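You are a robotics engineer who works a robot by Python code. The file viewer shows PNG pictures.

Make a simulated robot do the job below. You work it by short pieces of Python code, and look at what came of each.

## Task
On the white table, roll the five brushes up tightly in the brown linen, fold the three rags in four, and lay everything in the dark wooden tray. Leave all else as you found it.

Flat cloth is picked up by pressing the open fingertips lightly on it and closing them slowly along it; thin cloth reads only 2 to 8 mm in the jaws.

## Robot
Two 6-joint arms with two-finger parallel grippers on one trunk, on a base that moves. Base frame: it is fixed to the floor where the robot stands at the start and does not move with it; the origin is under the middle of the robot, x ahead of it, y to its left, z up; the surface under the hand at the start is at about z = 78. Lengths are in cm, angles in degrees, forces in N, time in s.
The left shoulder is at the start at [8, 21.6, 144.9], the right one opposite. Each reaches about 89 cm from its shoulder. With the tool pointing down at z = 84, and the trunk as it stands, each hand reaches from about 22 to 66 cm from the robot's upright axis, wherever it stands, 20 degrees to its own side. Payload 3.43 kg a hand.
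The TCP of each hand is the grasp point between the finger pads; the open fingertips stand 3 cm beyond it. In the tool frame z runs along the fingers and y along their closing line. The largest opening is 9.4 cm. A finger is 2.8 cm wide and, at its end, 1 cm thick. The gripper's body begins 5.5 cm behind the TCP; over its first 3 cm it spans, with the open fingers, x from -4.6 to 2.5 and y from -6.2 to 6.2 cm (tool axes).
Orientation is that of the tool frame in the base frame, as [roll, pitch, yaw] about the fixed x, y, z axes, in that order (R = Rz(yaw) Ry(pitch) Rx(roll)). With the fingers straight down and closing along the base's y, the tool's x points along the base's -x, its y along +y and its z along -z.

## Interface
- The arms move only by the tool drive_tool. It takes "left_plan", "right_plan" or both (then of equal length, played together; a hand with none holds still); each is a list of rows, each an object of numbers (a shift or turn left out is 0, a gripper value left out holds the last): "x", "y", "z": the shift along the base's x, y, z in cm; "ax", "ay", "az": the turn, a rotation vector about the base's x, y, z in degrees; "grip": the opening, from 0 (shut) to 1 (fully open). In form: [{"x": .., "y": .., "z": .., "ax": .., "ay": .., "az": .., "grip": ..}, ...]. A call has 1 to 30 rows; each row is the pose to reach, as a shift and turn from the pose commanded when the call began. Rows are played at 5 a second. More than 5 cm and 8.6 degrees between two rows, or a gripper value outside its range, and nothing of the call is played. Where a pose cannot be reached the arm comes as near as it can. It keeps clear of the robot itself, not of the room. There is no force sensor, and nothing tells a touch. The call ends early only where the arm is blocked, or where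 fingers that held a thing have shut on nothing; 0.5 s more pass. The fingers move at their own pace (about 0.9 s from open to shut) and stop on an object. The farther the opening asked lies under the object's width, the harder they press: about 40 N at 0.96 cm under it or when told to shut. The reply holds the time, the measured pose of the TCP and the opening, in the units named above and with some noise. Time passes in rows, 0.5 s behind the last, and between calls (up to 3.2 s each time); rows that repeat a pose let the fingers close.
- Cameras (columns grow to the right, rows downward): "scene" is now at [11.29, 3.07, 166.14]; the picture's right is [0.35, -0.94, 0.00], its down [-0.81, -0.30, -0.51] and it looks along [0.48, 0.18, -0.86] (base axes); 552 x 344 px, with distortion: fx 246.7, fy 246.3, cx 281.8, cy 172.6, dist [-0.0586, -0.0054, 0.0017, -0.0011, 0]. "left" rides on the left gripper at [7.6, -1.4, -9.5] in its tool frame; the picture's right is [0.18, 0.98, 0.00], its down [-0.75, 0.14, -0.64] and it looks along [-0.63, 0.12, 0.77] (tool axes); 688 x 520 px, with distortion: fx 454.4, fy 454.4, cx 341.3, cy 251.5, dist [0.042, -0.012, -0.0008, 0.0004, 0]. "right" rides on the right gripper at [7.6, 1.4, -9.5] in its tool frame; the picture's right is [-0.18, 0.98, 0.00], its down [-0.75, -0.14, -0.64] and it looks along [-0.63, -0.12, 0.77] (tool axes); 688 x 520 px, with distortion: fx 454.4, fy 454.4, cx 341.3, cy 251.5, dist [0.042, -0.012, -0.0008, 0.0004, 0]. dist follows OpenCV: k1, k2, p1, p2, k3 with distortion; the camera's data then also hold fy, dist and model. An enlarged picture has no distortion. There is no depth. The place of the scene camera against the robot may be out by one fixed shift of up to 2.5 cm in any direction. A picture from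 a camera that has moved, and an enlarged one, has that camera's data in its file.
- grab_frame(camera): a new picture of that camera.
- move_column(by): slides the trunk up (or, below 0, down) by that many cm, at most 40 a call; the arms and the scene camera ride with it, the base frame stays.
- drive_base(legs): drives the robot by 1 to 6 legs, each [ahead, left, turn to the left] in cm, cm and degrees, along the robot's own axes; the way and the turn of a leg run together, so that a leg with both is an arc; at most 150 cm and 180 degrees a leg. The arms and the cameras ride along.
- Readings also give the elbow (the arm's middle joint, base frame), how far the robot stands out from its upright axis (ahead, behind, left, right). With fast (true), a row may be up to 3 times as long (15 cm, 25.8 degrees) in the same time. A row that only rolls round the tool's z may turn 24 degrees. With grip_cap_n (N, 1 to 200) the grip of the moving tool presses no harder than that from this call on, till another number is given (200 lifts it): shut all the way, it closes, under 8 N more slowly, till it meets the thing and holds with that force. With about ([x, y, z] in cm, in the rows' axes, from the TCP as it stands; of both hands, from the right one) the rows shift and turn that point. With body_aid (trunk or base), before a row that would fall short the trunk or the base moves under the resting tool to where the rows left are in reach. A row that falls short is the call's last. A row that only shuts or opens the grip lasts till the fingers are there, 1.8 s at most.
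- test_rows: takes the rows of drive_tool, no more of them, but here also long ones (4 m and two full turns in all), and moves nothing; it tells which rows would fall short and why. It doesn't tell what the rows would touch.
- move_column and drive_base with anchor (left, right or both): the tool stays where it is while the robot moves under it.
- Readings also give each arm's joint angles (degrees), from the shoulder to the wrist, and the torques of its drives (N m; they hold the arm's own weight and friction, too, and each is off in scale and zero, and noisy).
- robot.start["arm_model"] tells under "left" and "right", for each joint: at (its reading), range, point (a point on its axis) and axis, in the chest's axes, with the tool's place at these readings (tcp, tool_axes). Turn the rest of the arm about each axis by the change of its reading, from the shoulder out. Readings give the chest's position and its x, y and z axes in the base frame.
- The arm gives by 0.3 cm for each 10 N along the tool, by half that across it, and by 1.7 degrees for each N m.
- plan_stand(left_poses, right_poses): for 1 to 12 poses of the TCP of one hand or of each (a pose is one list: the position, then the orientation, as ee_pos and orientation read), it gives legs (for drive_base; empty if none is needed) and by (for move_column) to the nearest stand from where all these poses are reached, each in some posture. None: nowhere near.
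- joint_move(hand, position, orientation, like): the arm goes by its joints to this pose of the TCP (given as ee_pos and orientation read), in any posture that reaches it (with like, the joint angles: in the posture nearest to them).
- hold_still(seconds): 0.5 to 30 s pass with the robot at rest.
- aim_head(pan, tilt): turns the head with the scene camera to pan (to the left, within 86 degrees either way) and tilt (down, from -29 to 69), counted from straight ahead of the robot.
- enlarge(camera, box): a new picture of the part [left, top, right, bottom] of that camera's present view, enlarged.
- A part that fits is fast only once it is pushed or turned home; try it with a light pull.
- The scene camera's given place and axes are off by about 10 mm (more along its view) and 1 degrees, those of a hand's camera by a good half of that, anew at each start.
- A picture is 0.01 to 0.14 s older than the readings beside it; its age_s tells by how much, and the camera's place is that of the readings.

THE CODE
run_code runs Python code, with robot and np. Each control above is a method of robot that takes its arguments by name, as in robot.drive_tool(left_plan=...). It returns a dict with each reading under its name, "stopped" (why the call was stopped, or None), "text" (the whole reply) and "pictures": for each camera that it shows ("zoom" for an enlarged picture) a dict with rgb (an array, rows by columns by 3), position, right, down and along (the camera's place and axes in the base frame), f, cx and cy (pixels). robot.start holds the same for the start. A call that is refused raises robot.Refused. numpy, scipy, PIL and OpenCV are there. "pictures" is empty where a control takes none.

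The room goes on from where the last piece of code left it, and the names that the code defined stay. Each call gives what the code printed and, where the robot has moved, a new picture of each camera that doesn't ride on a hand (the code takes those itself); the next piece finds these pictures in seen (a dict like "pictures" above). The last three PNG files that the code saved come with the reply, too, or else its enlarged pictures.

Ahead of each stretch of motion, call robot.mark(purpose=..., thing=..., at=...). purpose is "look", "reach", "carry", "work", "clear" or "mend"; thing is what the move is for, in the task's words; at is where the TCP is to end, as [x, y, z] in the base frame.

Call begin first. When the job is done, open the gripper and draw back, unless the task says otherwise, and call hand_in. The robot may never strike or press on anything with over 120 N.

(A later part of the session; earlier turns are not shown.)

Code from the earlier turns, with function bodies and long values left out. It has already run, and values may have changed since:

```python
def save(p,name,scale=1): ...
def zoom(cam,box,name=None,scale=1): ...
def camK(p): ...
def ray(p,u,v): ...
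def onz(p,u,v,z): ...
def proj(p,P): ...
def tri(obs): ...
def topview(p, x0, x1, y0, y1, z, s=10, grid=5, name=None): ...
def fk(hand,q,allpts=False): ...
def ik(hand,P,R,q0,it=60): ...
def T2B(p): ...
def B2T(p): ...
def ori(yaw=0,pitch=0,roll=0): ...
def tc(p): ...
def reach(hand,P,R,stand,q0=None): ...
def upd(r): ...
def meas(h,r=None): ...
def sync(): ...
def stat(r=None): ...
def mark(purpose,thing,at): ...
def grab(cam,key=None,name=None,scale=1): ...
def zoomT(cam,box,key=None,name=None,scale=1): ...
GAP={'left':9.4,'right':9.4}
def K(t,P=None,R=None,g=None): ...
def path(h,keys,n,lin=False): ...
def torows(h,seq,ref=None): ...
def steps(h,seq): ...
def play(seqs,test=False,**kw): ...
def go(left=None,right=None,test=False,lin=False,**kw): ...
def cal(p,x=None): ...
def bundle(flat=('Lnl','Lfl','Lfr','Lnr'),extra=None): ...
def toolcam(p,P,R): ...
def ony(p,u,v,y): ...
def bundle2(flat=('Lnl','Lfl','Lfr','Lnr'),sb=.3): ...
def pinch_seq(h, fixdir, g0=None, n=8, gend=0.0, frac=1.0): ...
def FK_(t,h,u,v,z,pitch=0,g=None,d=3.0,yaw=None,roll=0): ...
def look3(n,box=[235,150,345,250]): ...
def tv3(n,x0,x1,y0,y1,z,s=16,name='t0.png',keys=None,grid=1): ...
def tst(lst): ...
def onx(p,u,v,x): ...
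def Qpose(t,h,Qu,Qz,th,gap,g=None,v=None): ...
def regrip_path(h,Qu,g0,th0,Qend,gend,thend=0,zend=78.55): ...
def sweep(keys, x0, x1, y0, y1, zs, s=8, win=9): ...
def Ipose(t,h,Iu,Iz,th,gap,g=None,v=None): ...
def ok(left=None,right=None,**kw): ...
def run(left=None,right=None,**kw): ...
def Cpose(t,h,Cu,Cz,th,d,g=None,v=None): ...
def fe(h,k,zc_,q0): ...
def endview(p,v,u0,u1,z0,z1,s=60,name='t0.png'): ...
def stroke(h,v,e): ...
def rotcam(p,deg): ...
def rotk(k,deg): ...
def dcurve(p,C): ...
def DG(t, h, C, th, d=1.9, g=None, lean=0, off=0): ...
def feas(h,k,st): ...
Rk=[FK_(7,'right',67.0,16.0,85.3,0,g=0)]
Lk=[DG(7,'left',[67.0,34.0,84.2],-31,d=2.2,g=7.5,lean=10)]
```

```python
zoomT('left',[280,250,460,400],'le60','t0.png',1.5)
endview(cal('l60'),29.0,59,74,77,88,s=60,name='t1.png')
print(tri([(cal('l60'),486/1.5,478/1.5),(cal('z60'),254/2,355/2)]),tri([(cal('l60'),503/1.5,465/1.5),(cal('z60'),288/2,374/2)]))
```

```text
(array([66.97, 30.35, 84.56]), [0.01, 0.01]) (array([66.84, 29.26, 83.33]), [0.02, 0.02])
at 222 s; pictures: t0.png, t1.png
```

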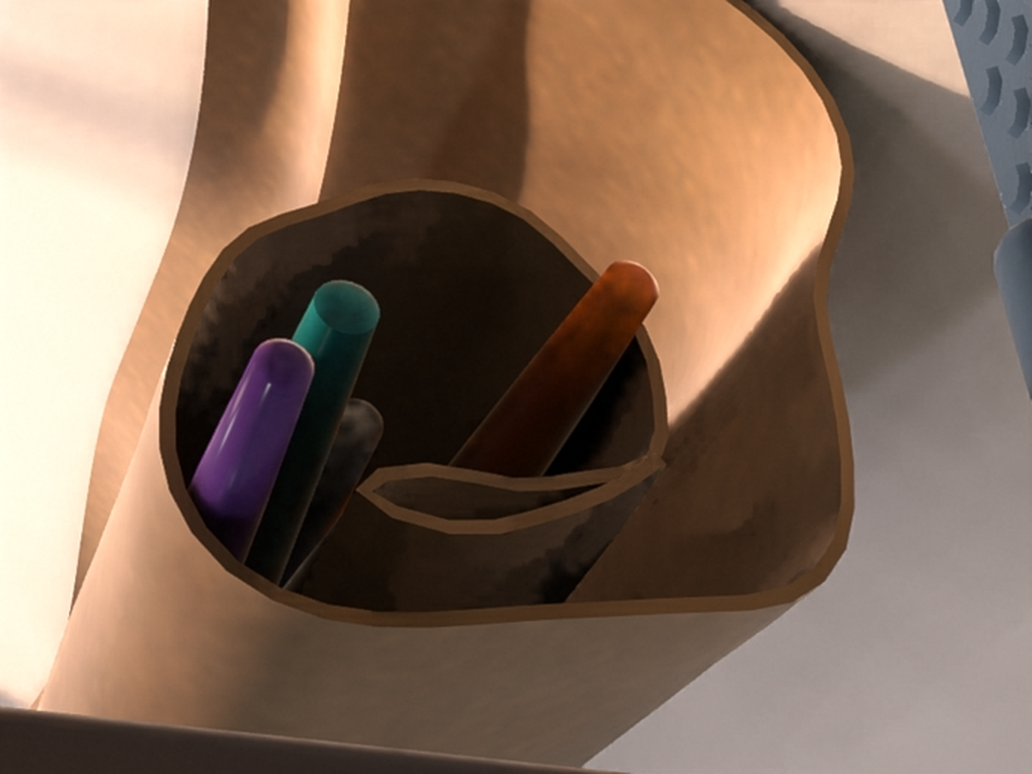

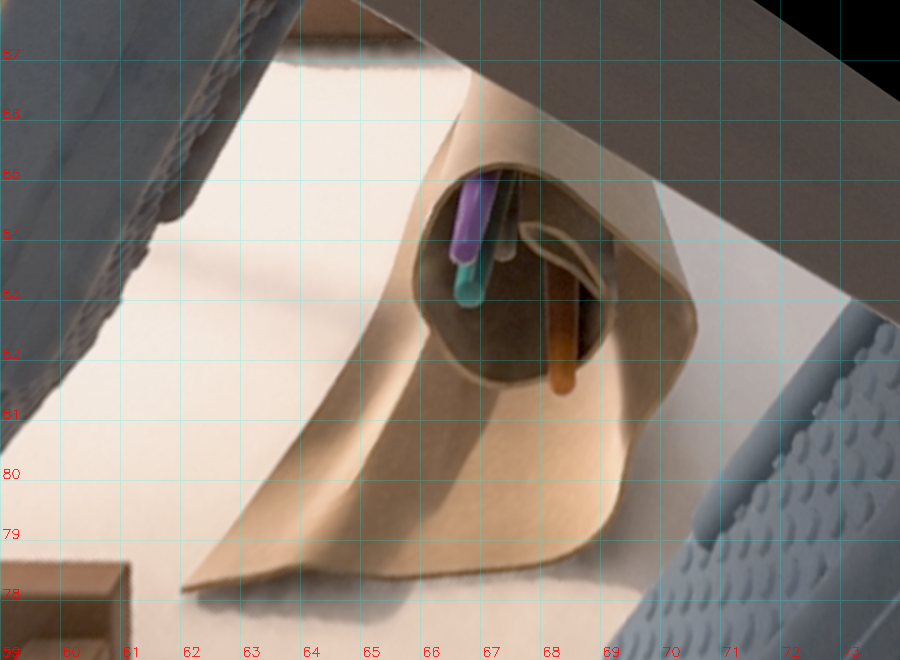

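```python
C=[67.2,22.8,83.9]
Lk=[DG(3,'left',[67.3,30,83.8],-31,d=2.2,g=7.5,lean=11,off=0.7),DG(7,'left',C,-31,d=2.2,g=7.0,lean=14,off=0.6),DG(10,'left',C,-31,d=2.2,g=3.4,lean=14,off=0),DG(11,'left',C,-31,d=2.21,g=0,lean=14)]
mark('reach','linen roll',B2T(T2B(Lk[-1]['P'])))
print(ok(Lk,None))
run(Lk,None,grip_cap_n=10); stat(); look3(61,[240,150,320,220])
```

```text
True
left [67.49 22.96 84.56] zax [-0.5  -0.24 -0.83] xax [-0.12  0.97 -0.21] gap 1.94 q [-14  40   0  28  21 -96 -76] tq [-0.19, 18.87, -0.06, 7.66, 0.31, 0.1, 0.19]
right [67.06 15.9  88.29] zax [ 0. -0. -1.] xax [-0. -1.  0.] gap 1.43 q [-24  17   0  81   0 -97 -66] tq [-0.42, 12.13, -0.94, 6.23, 0.43, -0.66, -0.07]
t 227.8 stopped None chest [ 16.81  19.1  141.93] [12.09, 22.26, 12.7]
at 228 s; pictures: scene, l61.png, r61.png, z61.png
```

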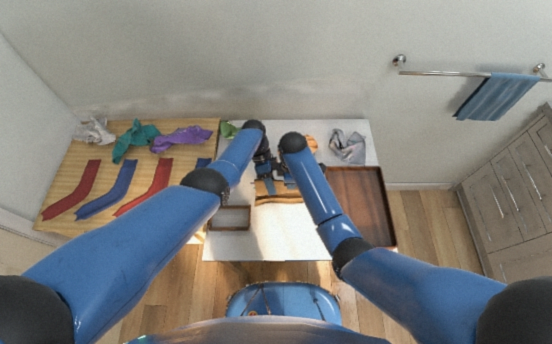

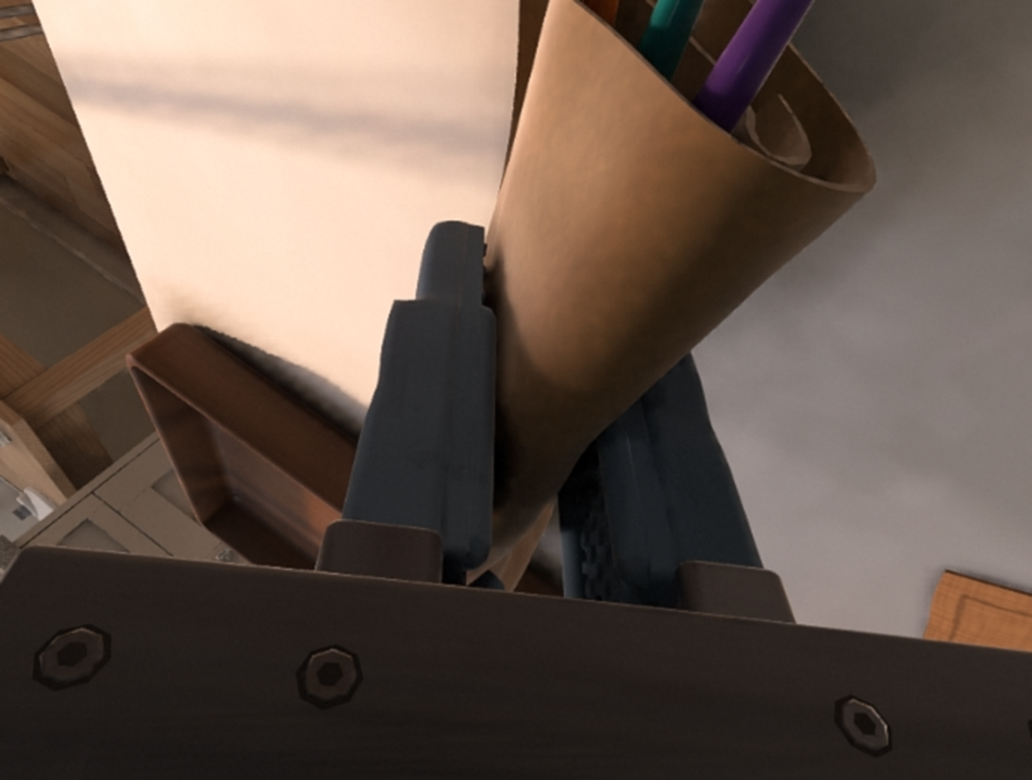

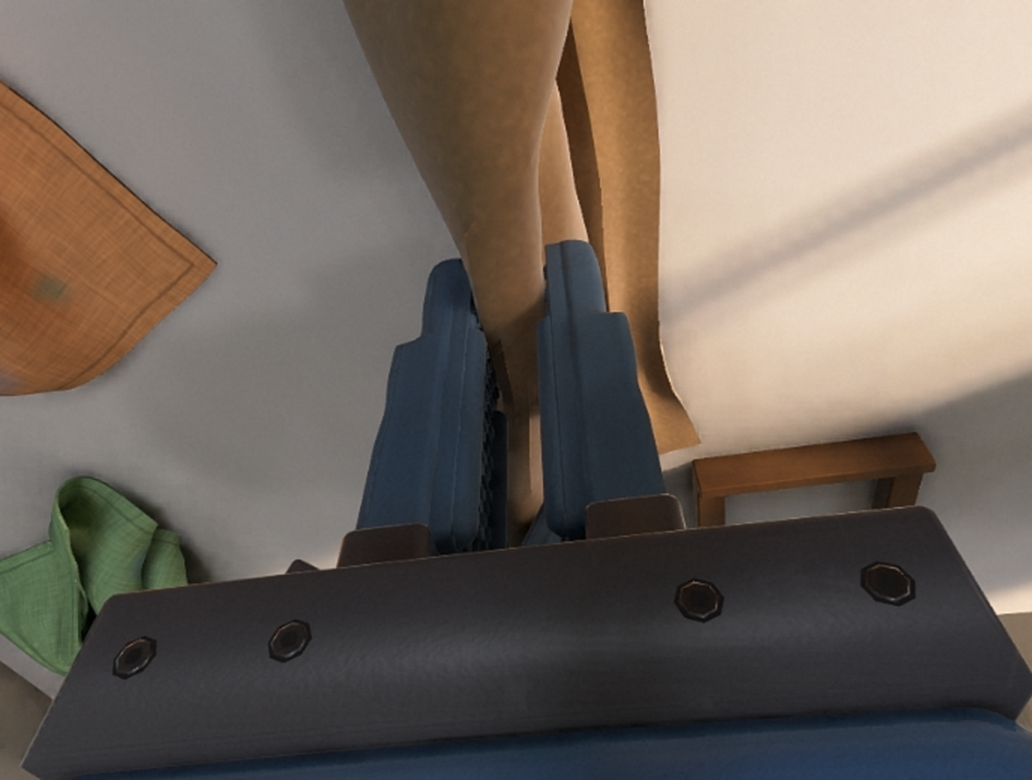

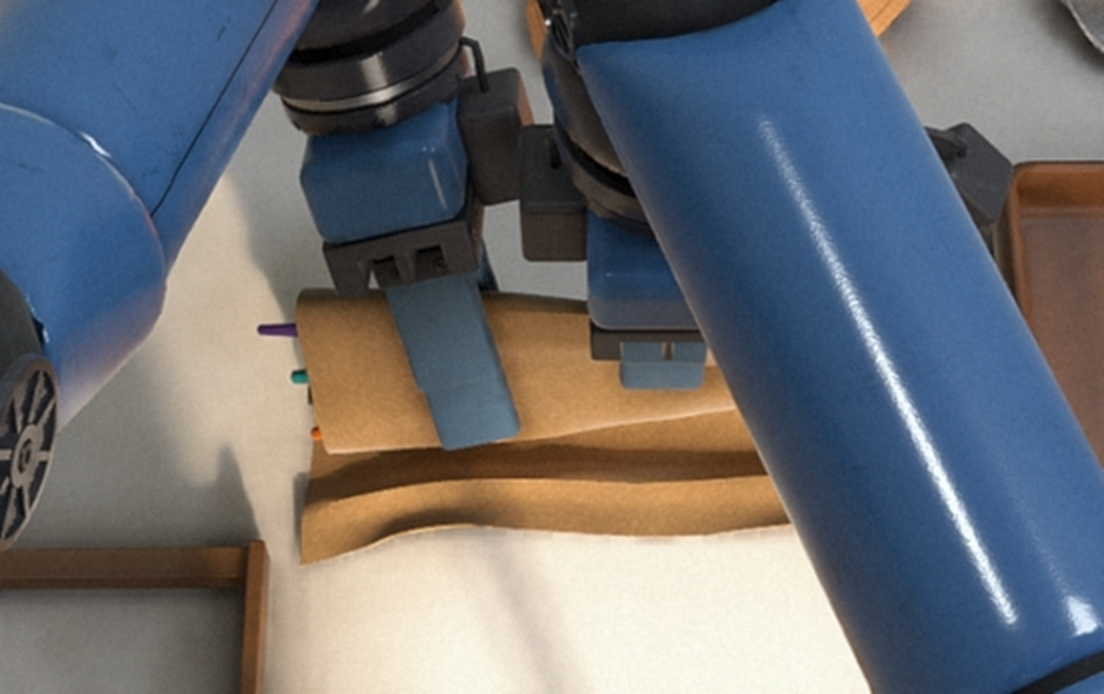

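```python
def lerp(a,b,s): return np.array(a,float)+(np.array(b,float)-np.array(a,float))*s
C0=np.array([67.2,22.8,83.9]); C1=np.array([64.5,22.8,86.0])
Lk=[DG(3,'left',C0,-31,d=2.22,g=0,lean=14)]
for i,t in enumerate(range(6,22,3)):
    s=(i+1)/6; Lk.append(DG(t,'left',lerp(C0,C1,min(1,s*1.3)),-31+119*s,d=2.21,g=0,lean=14))
Rk=[FK_(2,'right',67.0,15.8,85.4,0,g=5.0),DG(5,'right',[67.2,12.5,85.5],0,d=0.8,g=8.5,lean=8),DG(12,'right',[66.3,12.0,85.6],-17,d=1.0,g=8.8,lean=10),DG(21,'right',[64.7,12.5,86.3],-34,d=1.6,g=8.8,lean=8)]
GAP['right']=1.45
mark('work','linen roll: wind up the free end',C1)
print(ok(Lk,Rk))
```

```text
True
at 228 s; pictures: scene
```

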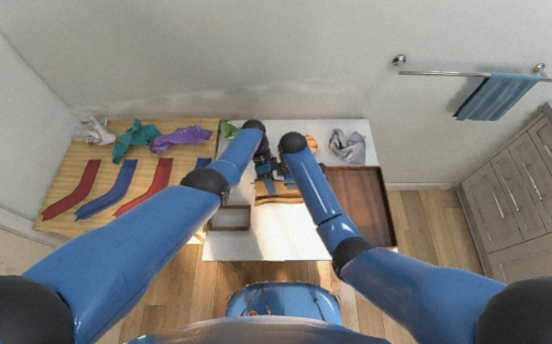

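```python
SL=path('left',Lk,21); SR=path('right',Rk,21)
try: play({'left':SL[:9],'right':SR[:9]})
except Exception as e: print(e)
stat(); look3(62,[240,150,320,220])
```

```text
left [65.93 23.03 85.64] zax [ 0.14 -0.24 -0.96] xax [ 0.04  0.97 -0.24] gap 1.67 q [-18   7   0  87  11 -82 -73] tq [-0.01, 11.68, 0.13, 8.85, 0.35, 0.32, -0.05]
right [67.   11.73 87.56] zax [-0.17  0.16 -0.97] xax [-0.02 -0.99 -0.16] gap 8.53 q [ -13   18    0   76   12 -102  -74] tq [0.06, 13.38, -0.86, 6.24, 0.13, -0.11, 0.07]
t 230.5 stopped None chest [ 16.78  19.13 141.93] [12.08, 22.26, 12.7]
at 232 s; pictures: scene, l62.png, r62.png, z62.png
```

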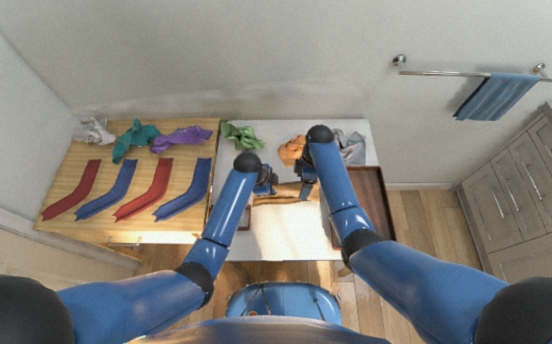

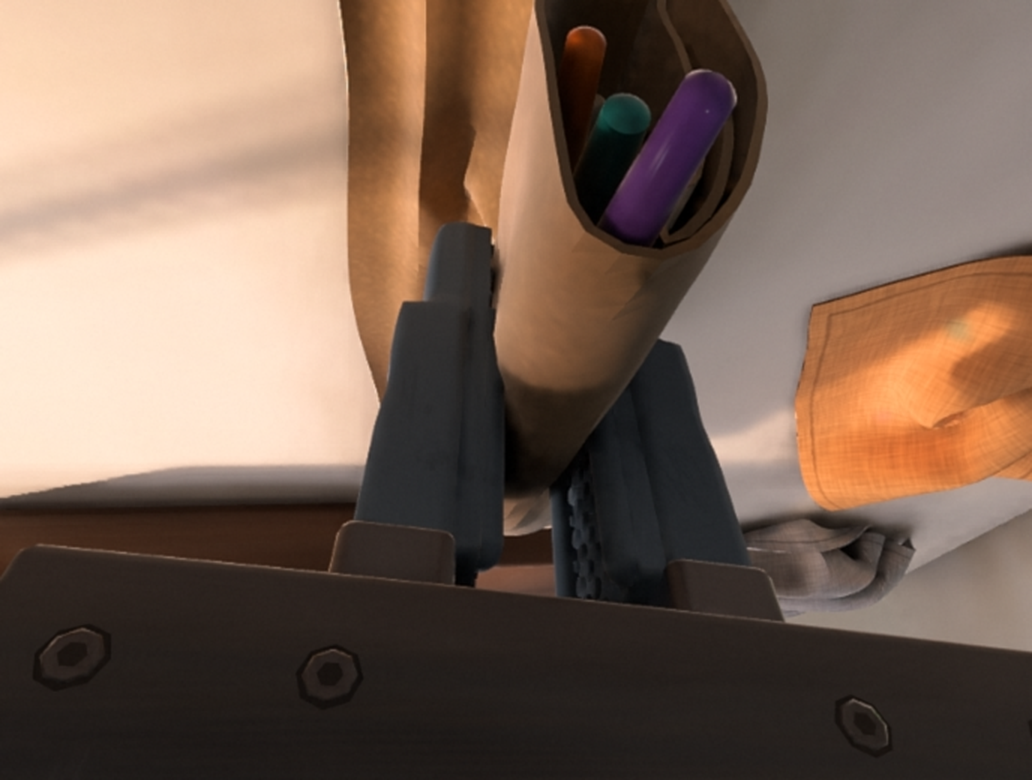

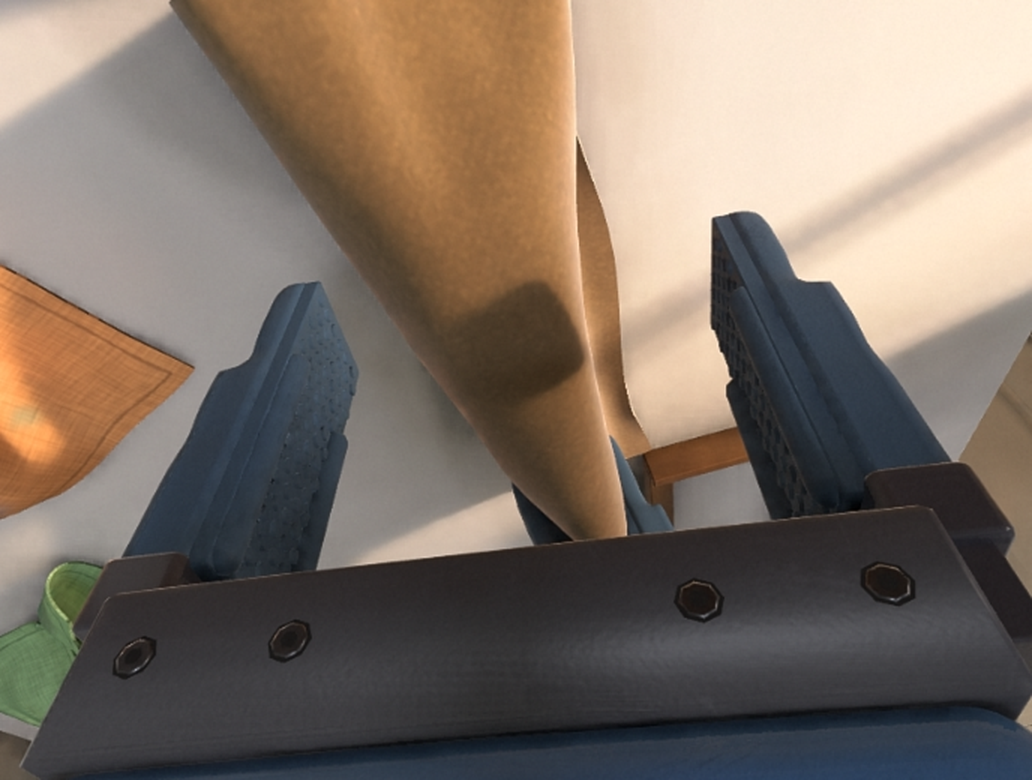

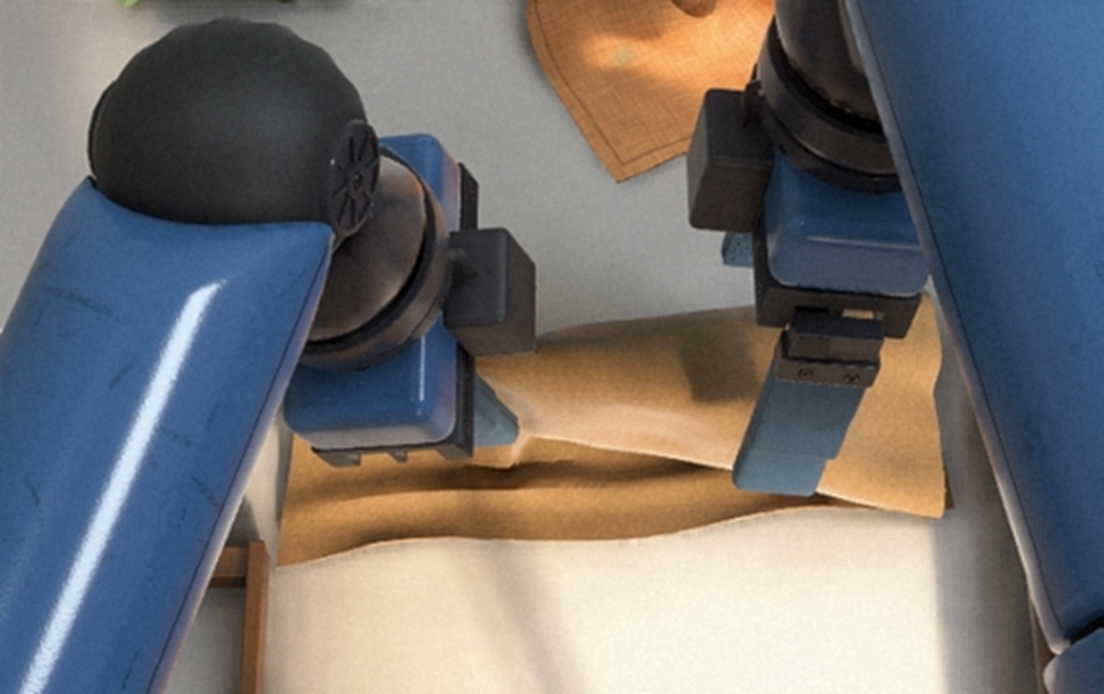

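```python
tv3(62,59,75,0,32,79.5,s=25,keys=['z62','r62'])
zoomT('left',[300,0,540,200],'le62','t1.png',1.4)
print(tri([(cal('l62'),713/1.5,95/1.5),(cal('l62'),713/1.5+.01,95/1.5)]) if 0 else '')
for z in [79,80,81]: print(z,onz(cal('z62'),942/2,517/2,z),onz(cal('z62'),928/2,295/2,z),onz(cal('r62'),170/1.5,2/1.5,z))
```

```text
79 [63.04  5.58 79.  ] [72.18  5.45 79.  ] [72.16  6.3  79.  ]
80 [62.63  5.73 80.  ] [71.66  5.61 80.  ] [71.87  6.02 80.  ]
81 [62.23  5.89 81.  ] [71.14  5.76 81.  ] [71.58  5.75 81.  ]
at 232 s; pictures: t0.png, t1.png
```

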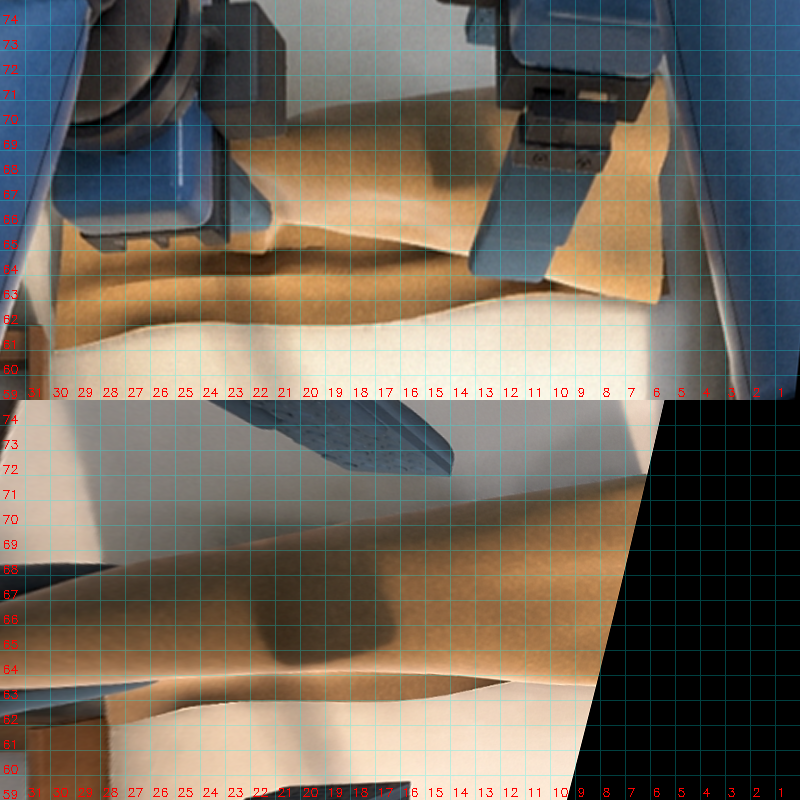

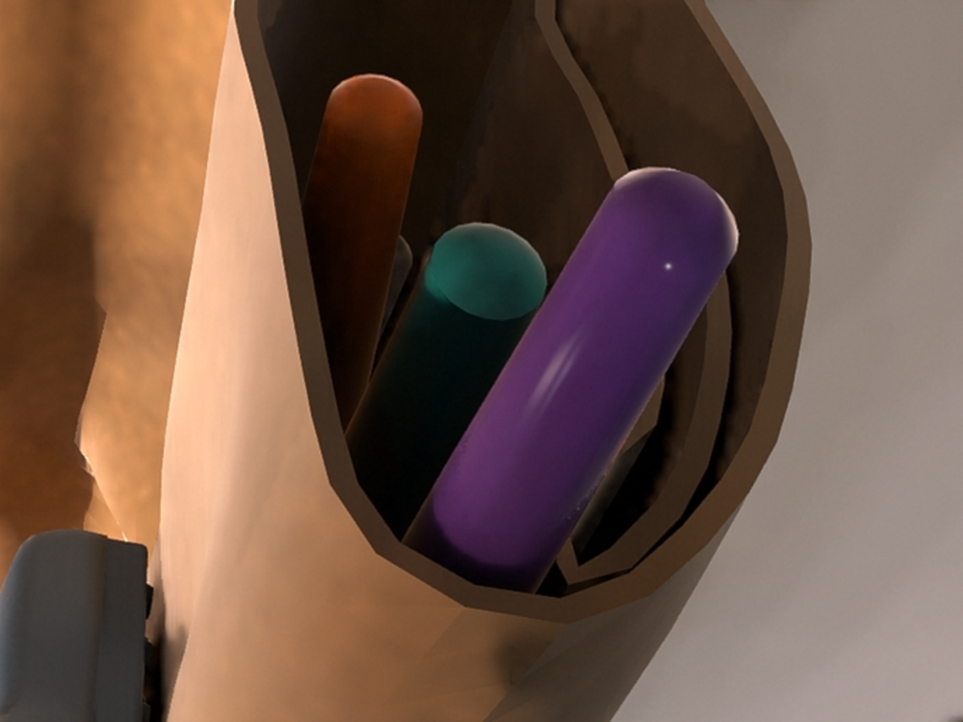

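```python
Rk=[DG(7,'right',[67.3,2.0,85.6],0,d=1.6,g=9.0,lean=27)]
mark('reach','linen roll',Rk[-1]['P'])
run(None,Rk); stat(); look3(63,[240,150,330,220])
```

```text
left [65.92 23.03 85.61] zax [ 0.14 -0.25 -0.96] xax [ 0.04  0.97 -0.24] gap 1.67 q [-18   7   0  87  11 -82 -73] tq [-0.45, 10.99, -0.19, 8.78, 0.25, 0.43, 0.05]
right [67.23  1.29 86.91] zax [-0.    0.45 -0.89] xax [-0.   -0.89 -0.45] gap 8.83 q [  8  12   0  82  27 -96 -95] tq [0.58, 11.39, -0.83, 6.28, 0.44, -0.17, 0.01]
t 233.5 stopped None chest [ 16.78  19.1  141.93] [12.09, 22.26, 12.7]
at 233 s; pictures: scene, l63.png, r63.png, z63.png
```

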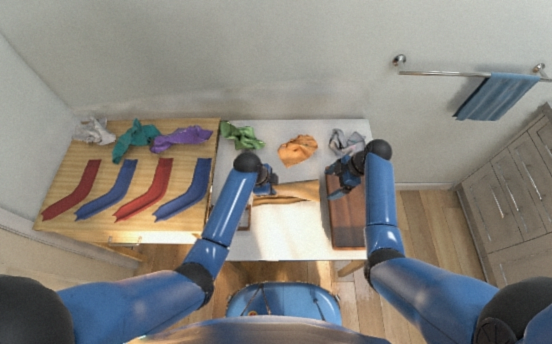

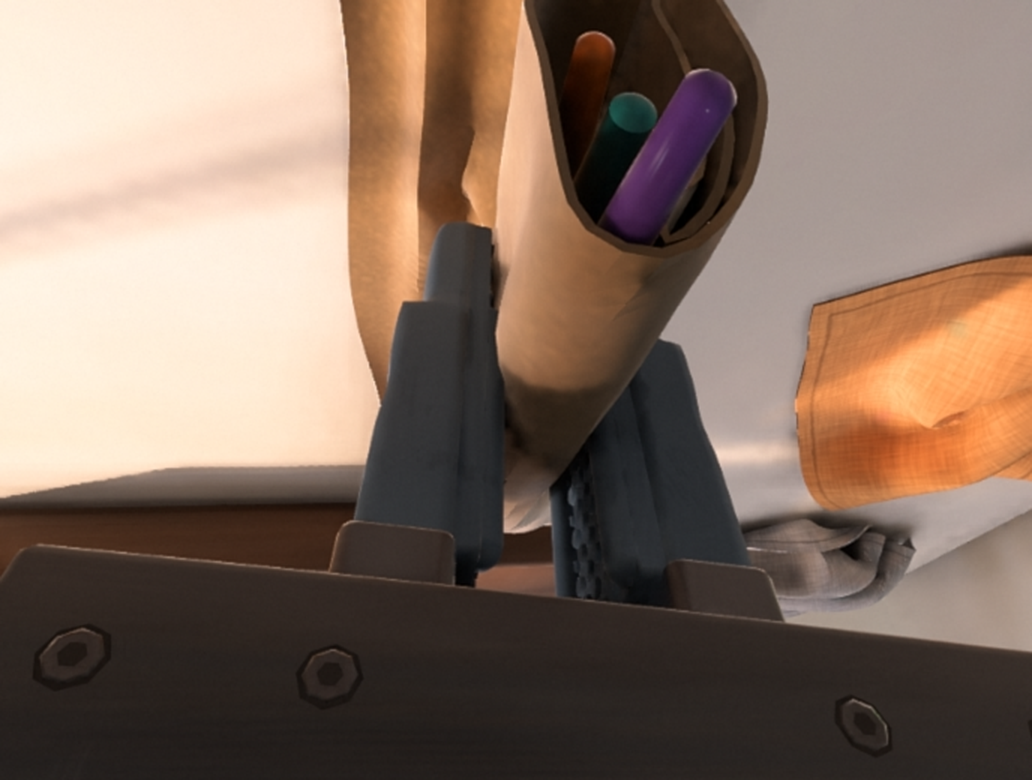

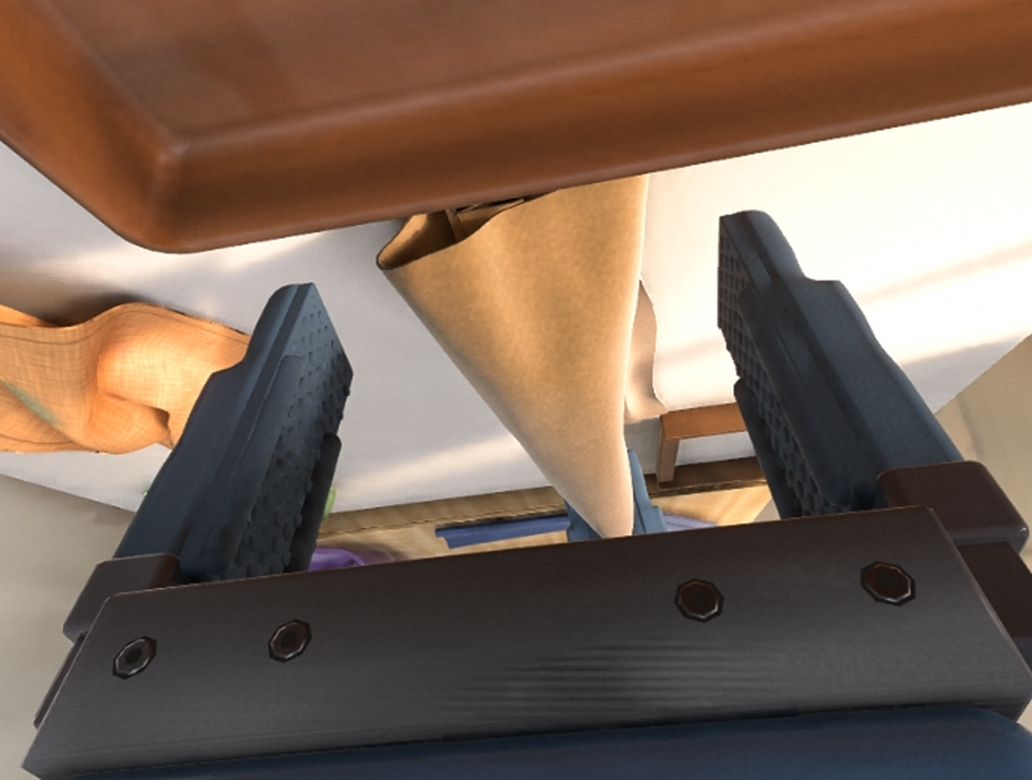

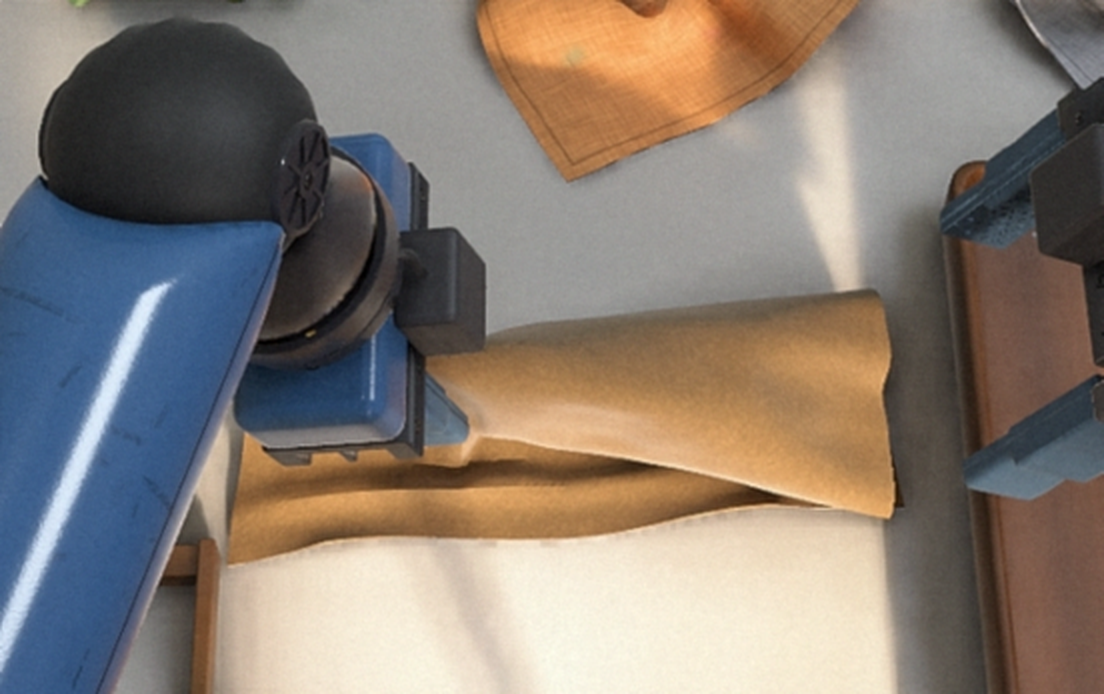

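```python
zoomT('right',[240,100,450,200],'re63','t0.png',1.5)
endview(cal('re63'),5.7,60,75,77,84,s=66,name='t1.png')
```

```text
at 233 s; pictures: t0.png, t1.png
```

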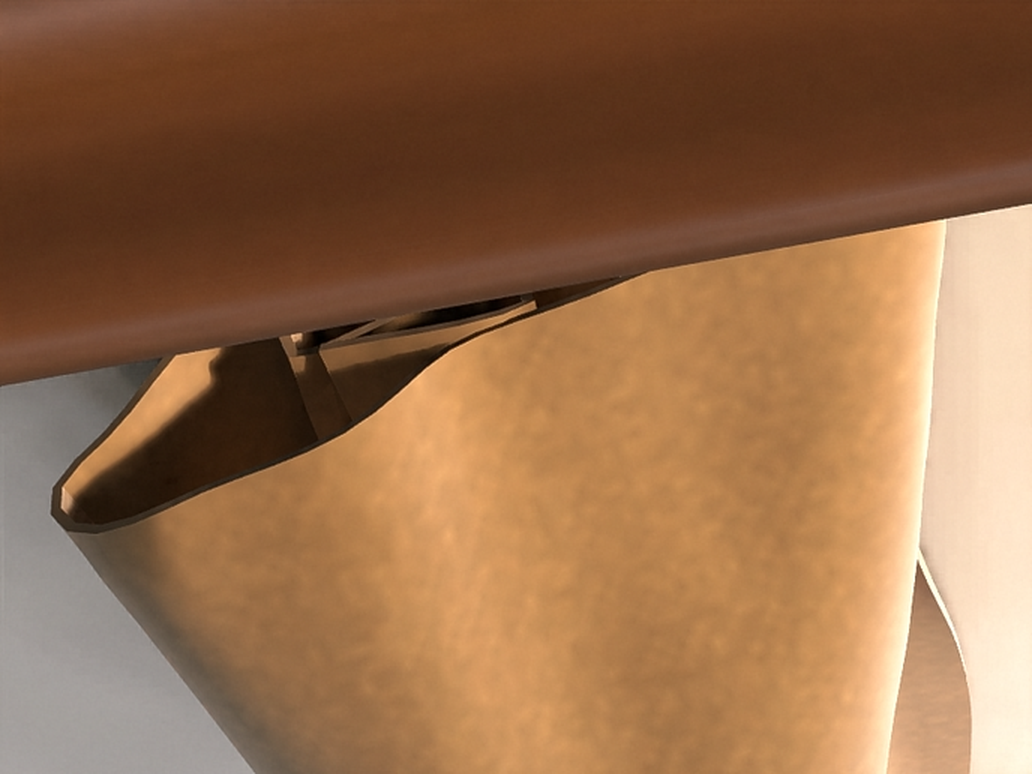

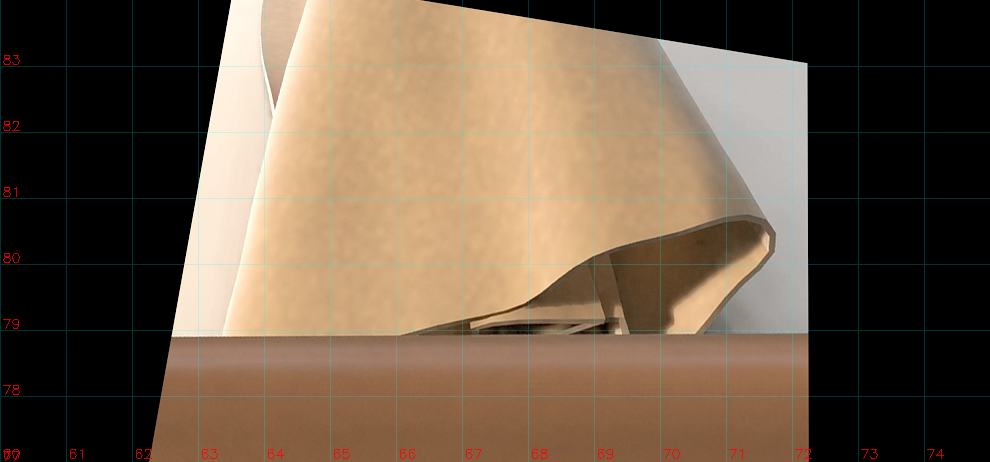

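```python
zs_=cal('z63'); rr=cal('r63')
def match(Es,Er,pa,pb,zr=(78,88)):
    for e in Es:
        zs=np.arange(zr[0],zr[1],.05); Ps=np.array([onz(pa,e[0],e[1],z) for z in zs])
        d=[dcurve(q,Er) for q in proj(pb,Ps)]; i=np.argmin(d); print(Ps[i],round(d[i],1))
print('near'); match(np.array([(500,437),(560,447),(640,463),(700,474),(760,488),(820,502),(885,517)])/2,np.array([(649,176),(644,240),(637,300),(629,370),(625,430),(630,480),(633,520)])/1.5,zs_,rr)
print('far'); match(np.array([(520,326),(600,315),(680,306),(760,298),(870,290)])/2,np.array([(378,265),(420,318),(470,385),(520,450),(550,495),(580,522)])/1.5,zs_,rr)
print('ridge'); match(np.array([(400,489),(500,486),(560,482),(600,474),(640,466)])/2,np.array([(637,300),(629,370),(625,430)])/1.5,zs_,rr)
```

```text
near
[64.66 19.88 82.5 ] 0.0
[64.53 17.73 81.9 ] 0.1
[64.27 14.83 81.05] 0.1
[64.05 12.64 80.55] 0.3
[63.77 10.43 79.9 ] 0.1
[63.48  8.19 79.25] 0.3
[63.09  5.78 78.75] 7.2
far
[67.24 19.14 86.2 ] 0.0
[67.76 16.33 86.  ] 0.1
[69.26 13.37 83.75] 0.0
[70.4  10.3  82.15] 0.0
[71.14  6.09 81.35] 0.0
ridge
[64.09 23.61 79.1 ] 0.1
[64.07 19.92 79.4 ] 0.2
[64.06 17.72 79.8 ] 0.2
[64.14 16.27 80.35] 0.2
[64.21 14.83 80.9 ] 0.2
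at 233 s; pictures: none, as the robot has not moved
```

```python
def FL(t,h,u,v,z,th=0,g=None,lean=0): return DG(t,h,[u,v,z],th,d=0,g=g,lean=lean)
Rk=[FL(4,'right',67.1,9.5,85.2,0,g=8.6,lean=20),FL(7,'right',66.95,12.8,82.6,0,g=8.3,lean=15),FL(10,'right',66.9,13.2,79.6,0,g=8.2,lean=14),FL(16,'right',66.4,13.2,79.6,0,g=2.6,lean=14),FL(17,'right',66.4,13.2,79.605,0,g=0,lean=14)]
mark('reach','linen roll',Rk[-1]['P'])
run(None,Rk,grip_cap_n=20); stat(); look3(64,[240,150,330,220])
```

```text
left [65.95 23.04 85.6 ] zax [ 0.14 -0.24 -0.96] xax [ 0.04  0.97 -0.24] gap 1.67 q [-18   8   0  87  11 -82 -73] tq [-0.71, 11.14, 0.17, 8.73, 0.48, 0.0, 0.01]
right [66.32 12.44 82.56] zax [-0.    0.24 -0.97] xax [ 0.01 -0.97 -0.24] gap 1.7 q [-13  12   0  76  14 -85 -78] tq [0.13, 11.04, -0.85, 6.21, 0.16, 0.2, 0.13]
t 239.4 stopped None chest [ 16.78  19.11 141.94] [12.09, 22.26, 12.7]
at 240 s; pictures: scene, l64.png, r64.png, z64.png
```

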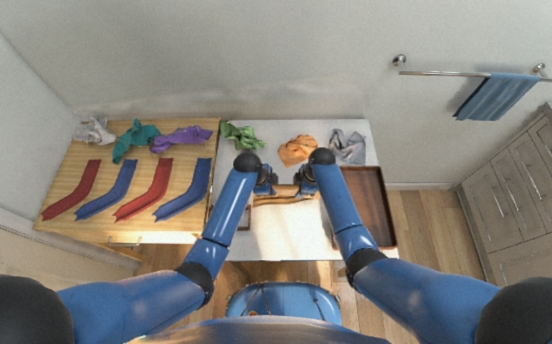

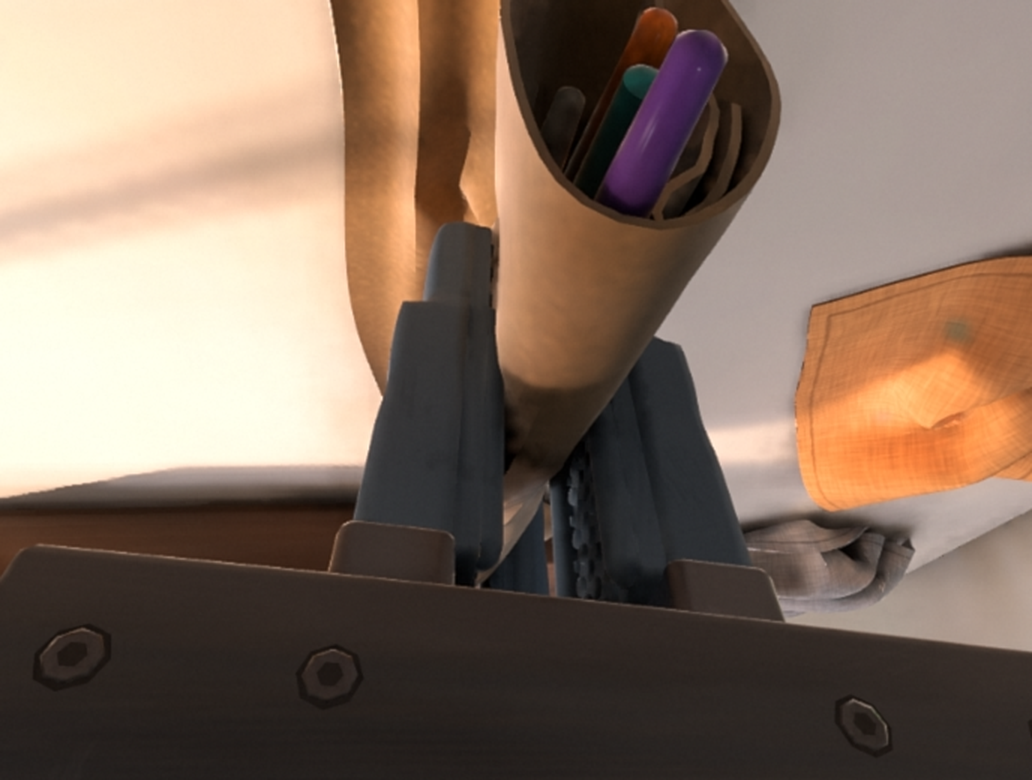

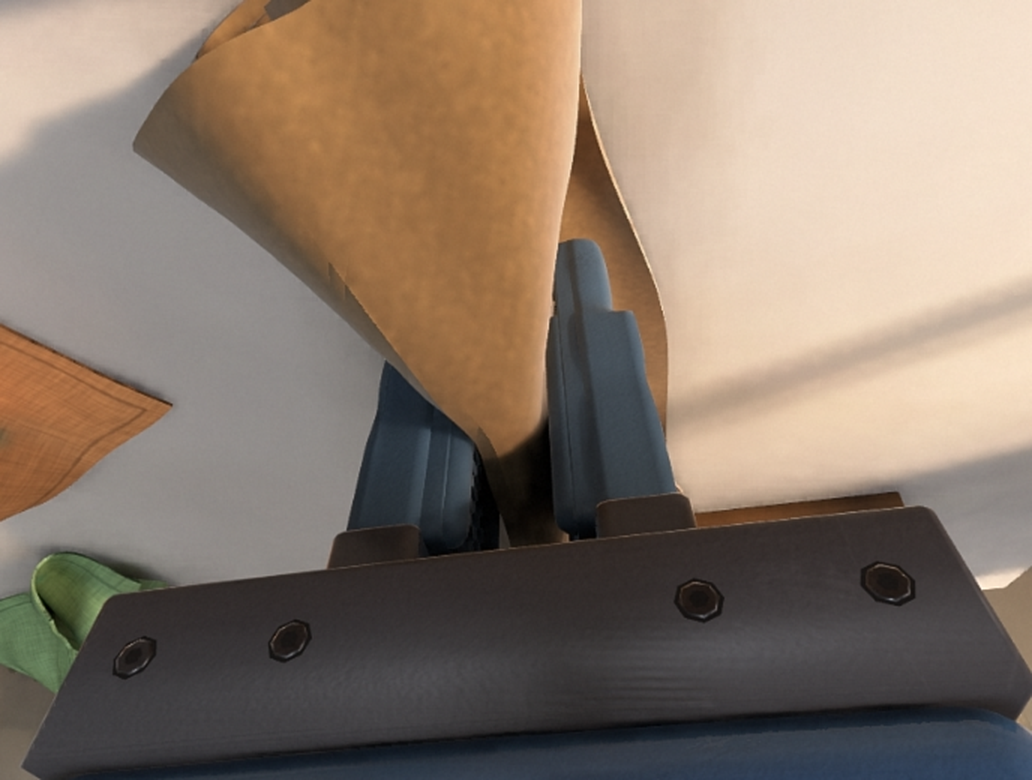

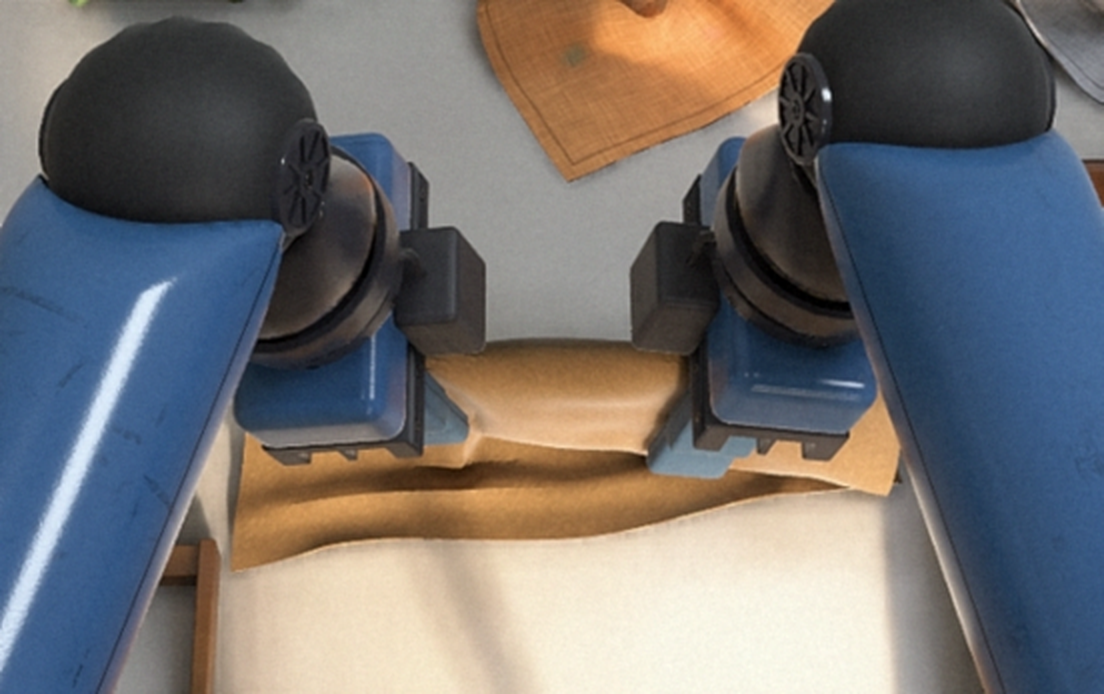

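```python
GAP['left']=0;GAP['right']=0
Lk=[FL(4,'left',66.9,22.2,84.2,6,g=0,lean=16),FL(9,'left',69.5,21.8,87.8,2,g=0,lean=18),FL(13,'left',73,21.4,89.0,0,g=0,lean=18)]
Rk=[FL(4,'right',66.9,12.85,82.8,0,g=0,lean=12),FL(9,'right',69.5,12.35,87.6,0,g=0,lean=8),FL(13,'right',73,11.95,89.0,0,g=0,lean=8)]
mark('work','linen roll: tighten',[73,16.7,92])
run(Lk,Rk); stat(); look3(65,[240,135,330,215])
```

```text
left [73.01 22.3  91.93] zax [ 0.   -0.31 -0.95] xax [ 0.    0.95 -0.31] gap 1.65 q [-14  23   0  76  18 -94 -74] tq [-0.56, 14.29, 0.15, 8.55, 0.28, 0.33, 0.1]
right [72.93 11.47 92.  ] zax [ 0.    0.14 -0.99] xax [ 0.   -0.99 -0.14] gap 1.65 q [-13  23   0  78   8 -99 -76] tq [0.09, 14.6, -0.78, 6.87, 0.2, 0.01, 0.05]
t 242.6 stopped None chest [ 16.81  19.1  141.93] [12.09, 22.26, 12.7]
at 243 s; pictures: scene, l65.png, r65.png, z65.png
```

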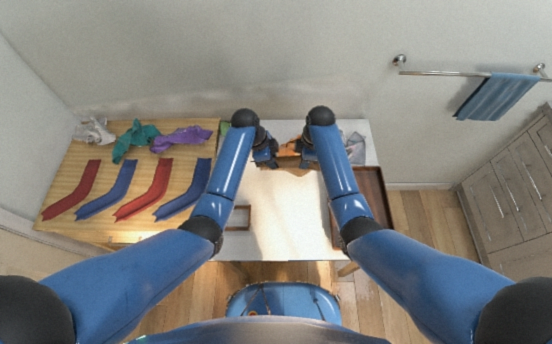

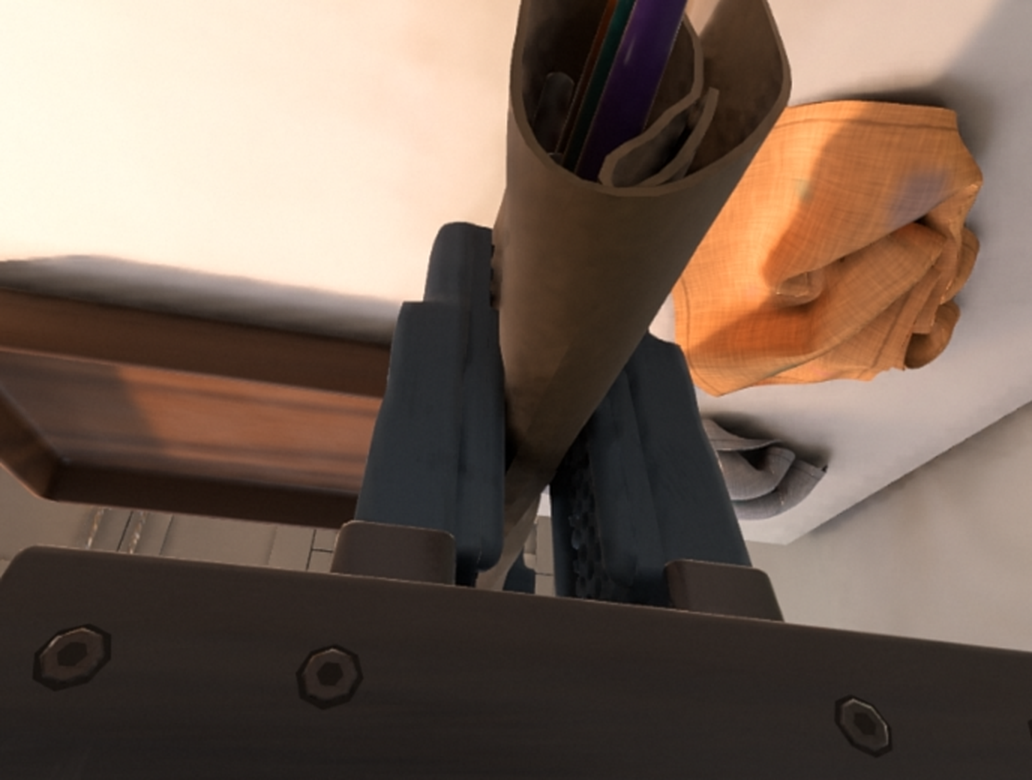

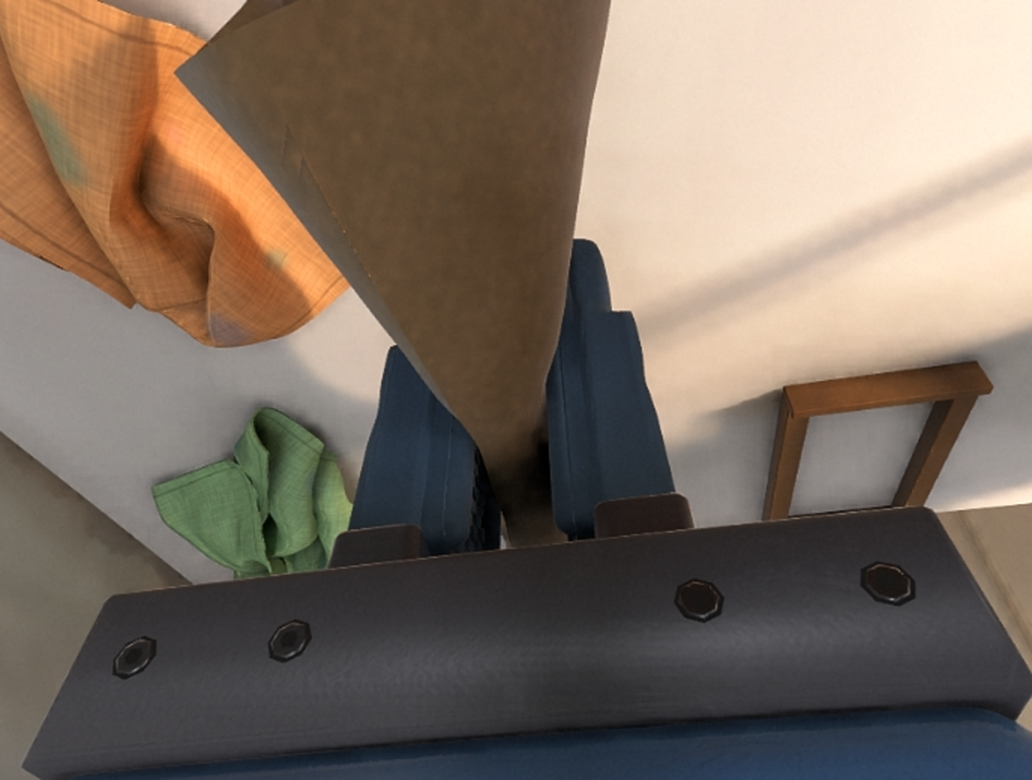

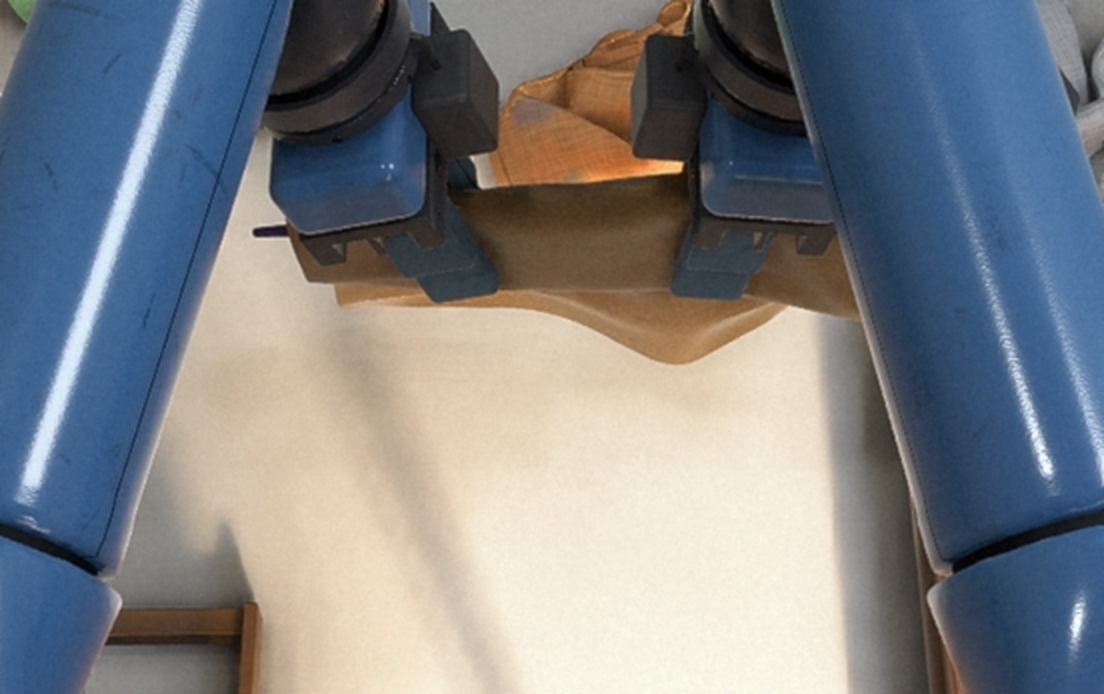

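```python
pts=[(3,72.6,86.4),(7,68.8,84.0),(11,64.3,81.2),(15,61.5,79.0)]
Lk=[FL(t,'left',u,21.4,z,0,g=0,lean=18-(t/15)*4) for t,u,z in pts]
Rk=[FL(t,'right',u,11.95,z,0,g=0,lean=8+(t/15)*2) for t,u,z in pts]
mark('work','linen roll: tighten',[61.5,16.7,82])
run(Lk,Rk); stat(); look3(66,[240,150,330,230])
```

```text
left [61.5  22.12 82.  ] zax [ 0.   -0.25 -0.97] xax [-0.    0.97 -0.25] gap 1.65 q [-20   6   0  83  13 -84 -70] tq [-0.6, 9.51, 0.21, 8.33, 0.34, 0.07, 0.09]
right [61.43 11.39 82.06] zax [ 0.    0.17 -0.99] xax [ 0.   -0.99 -0.17] gap 1.65 q [-16   4   0  86  10 -87 -75] tq [0.38, 8.13, -0.94, 6.23, 0.38, -0.01, 0.07]
t 246.4 stopped None chest [ 16.77  19.11 141.94] [12.09, 22.26, 12.7]
at 247 s; pictures: scene, l66.png, r66.png, z66.png
```

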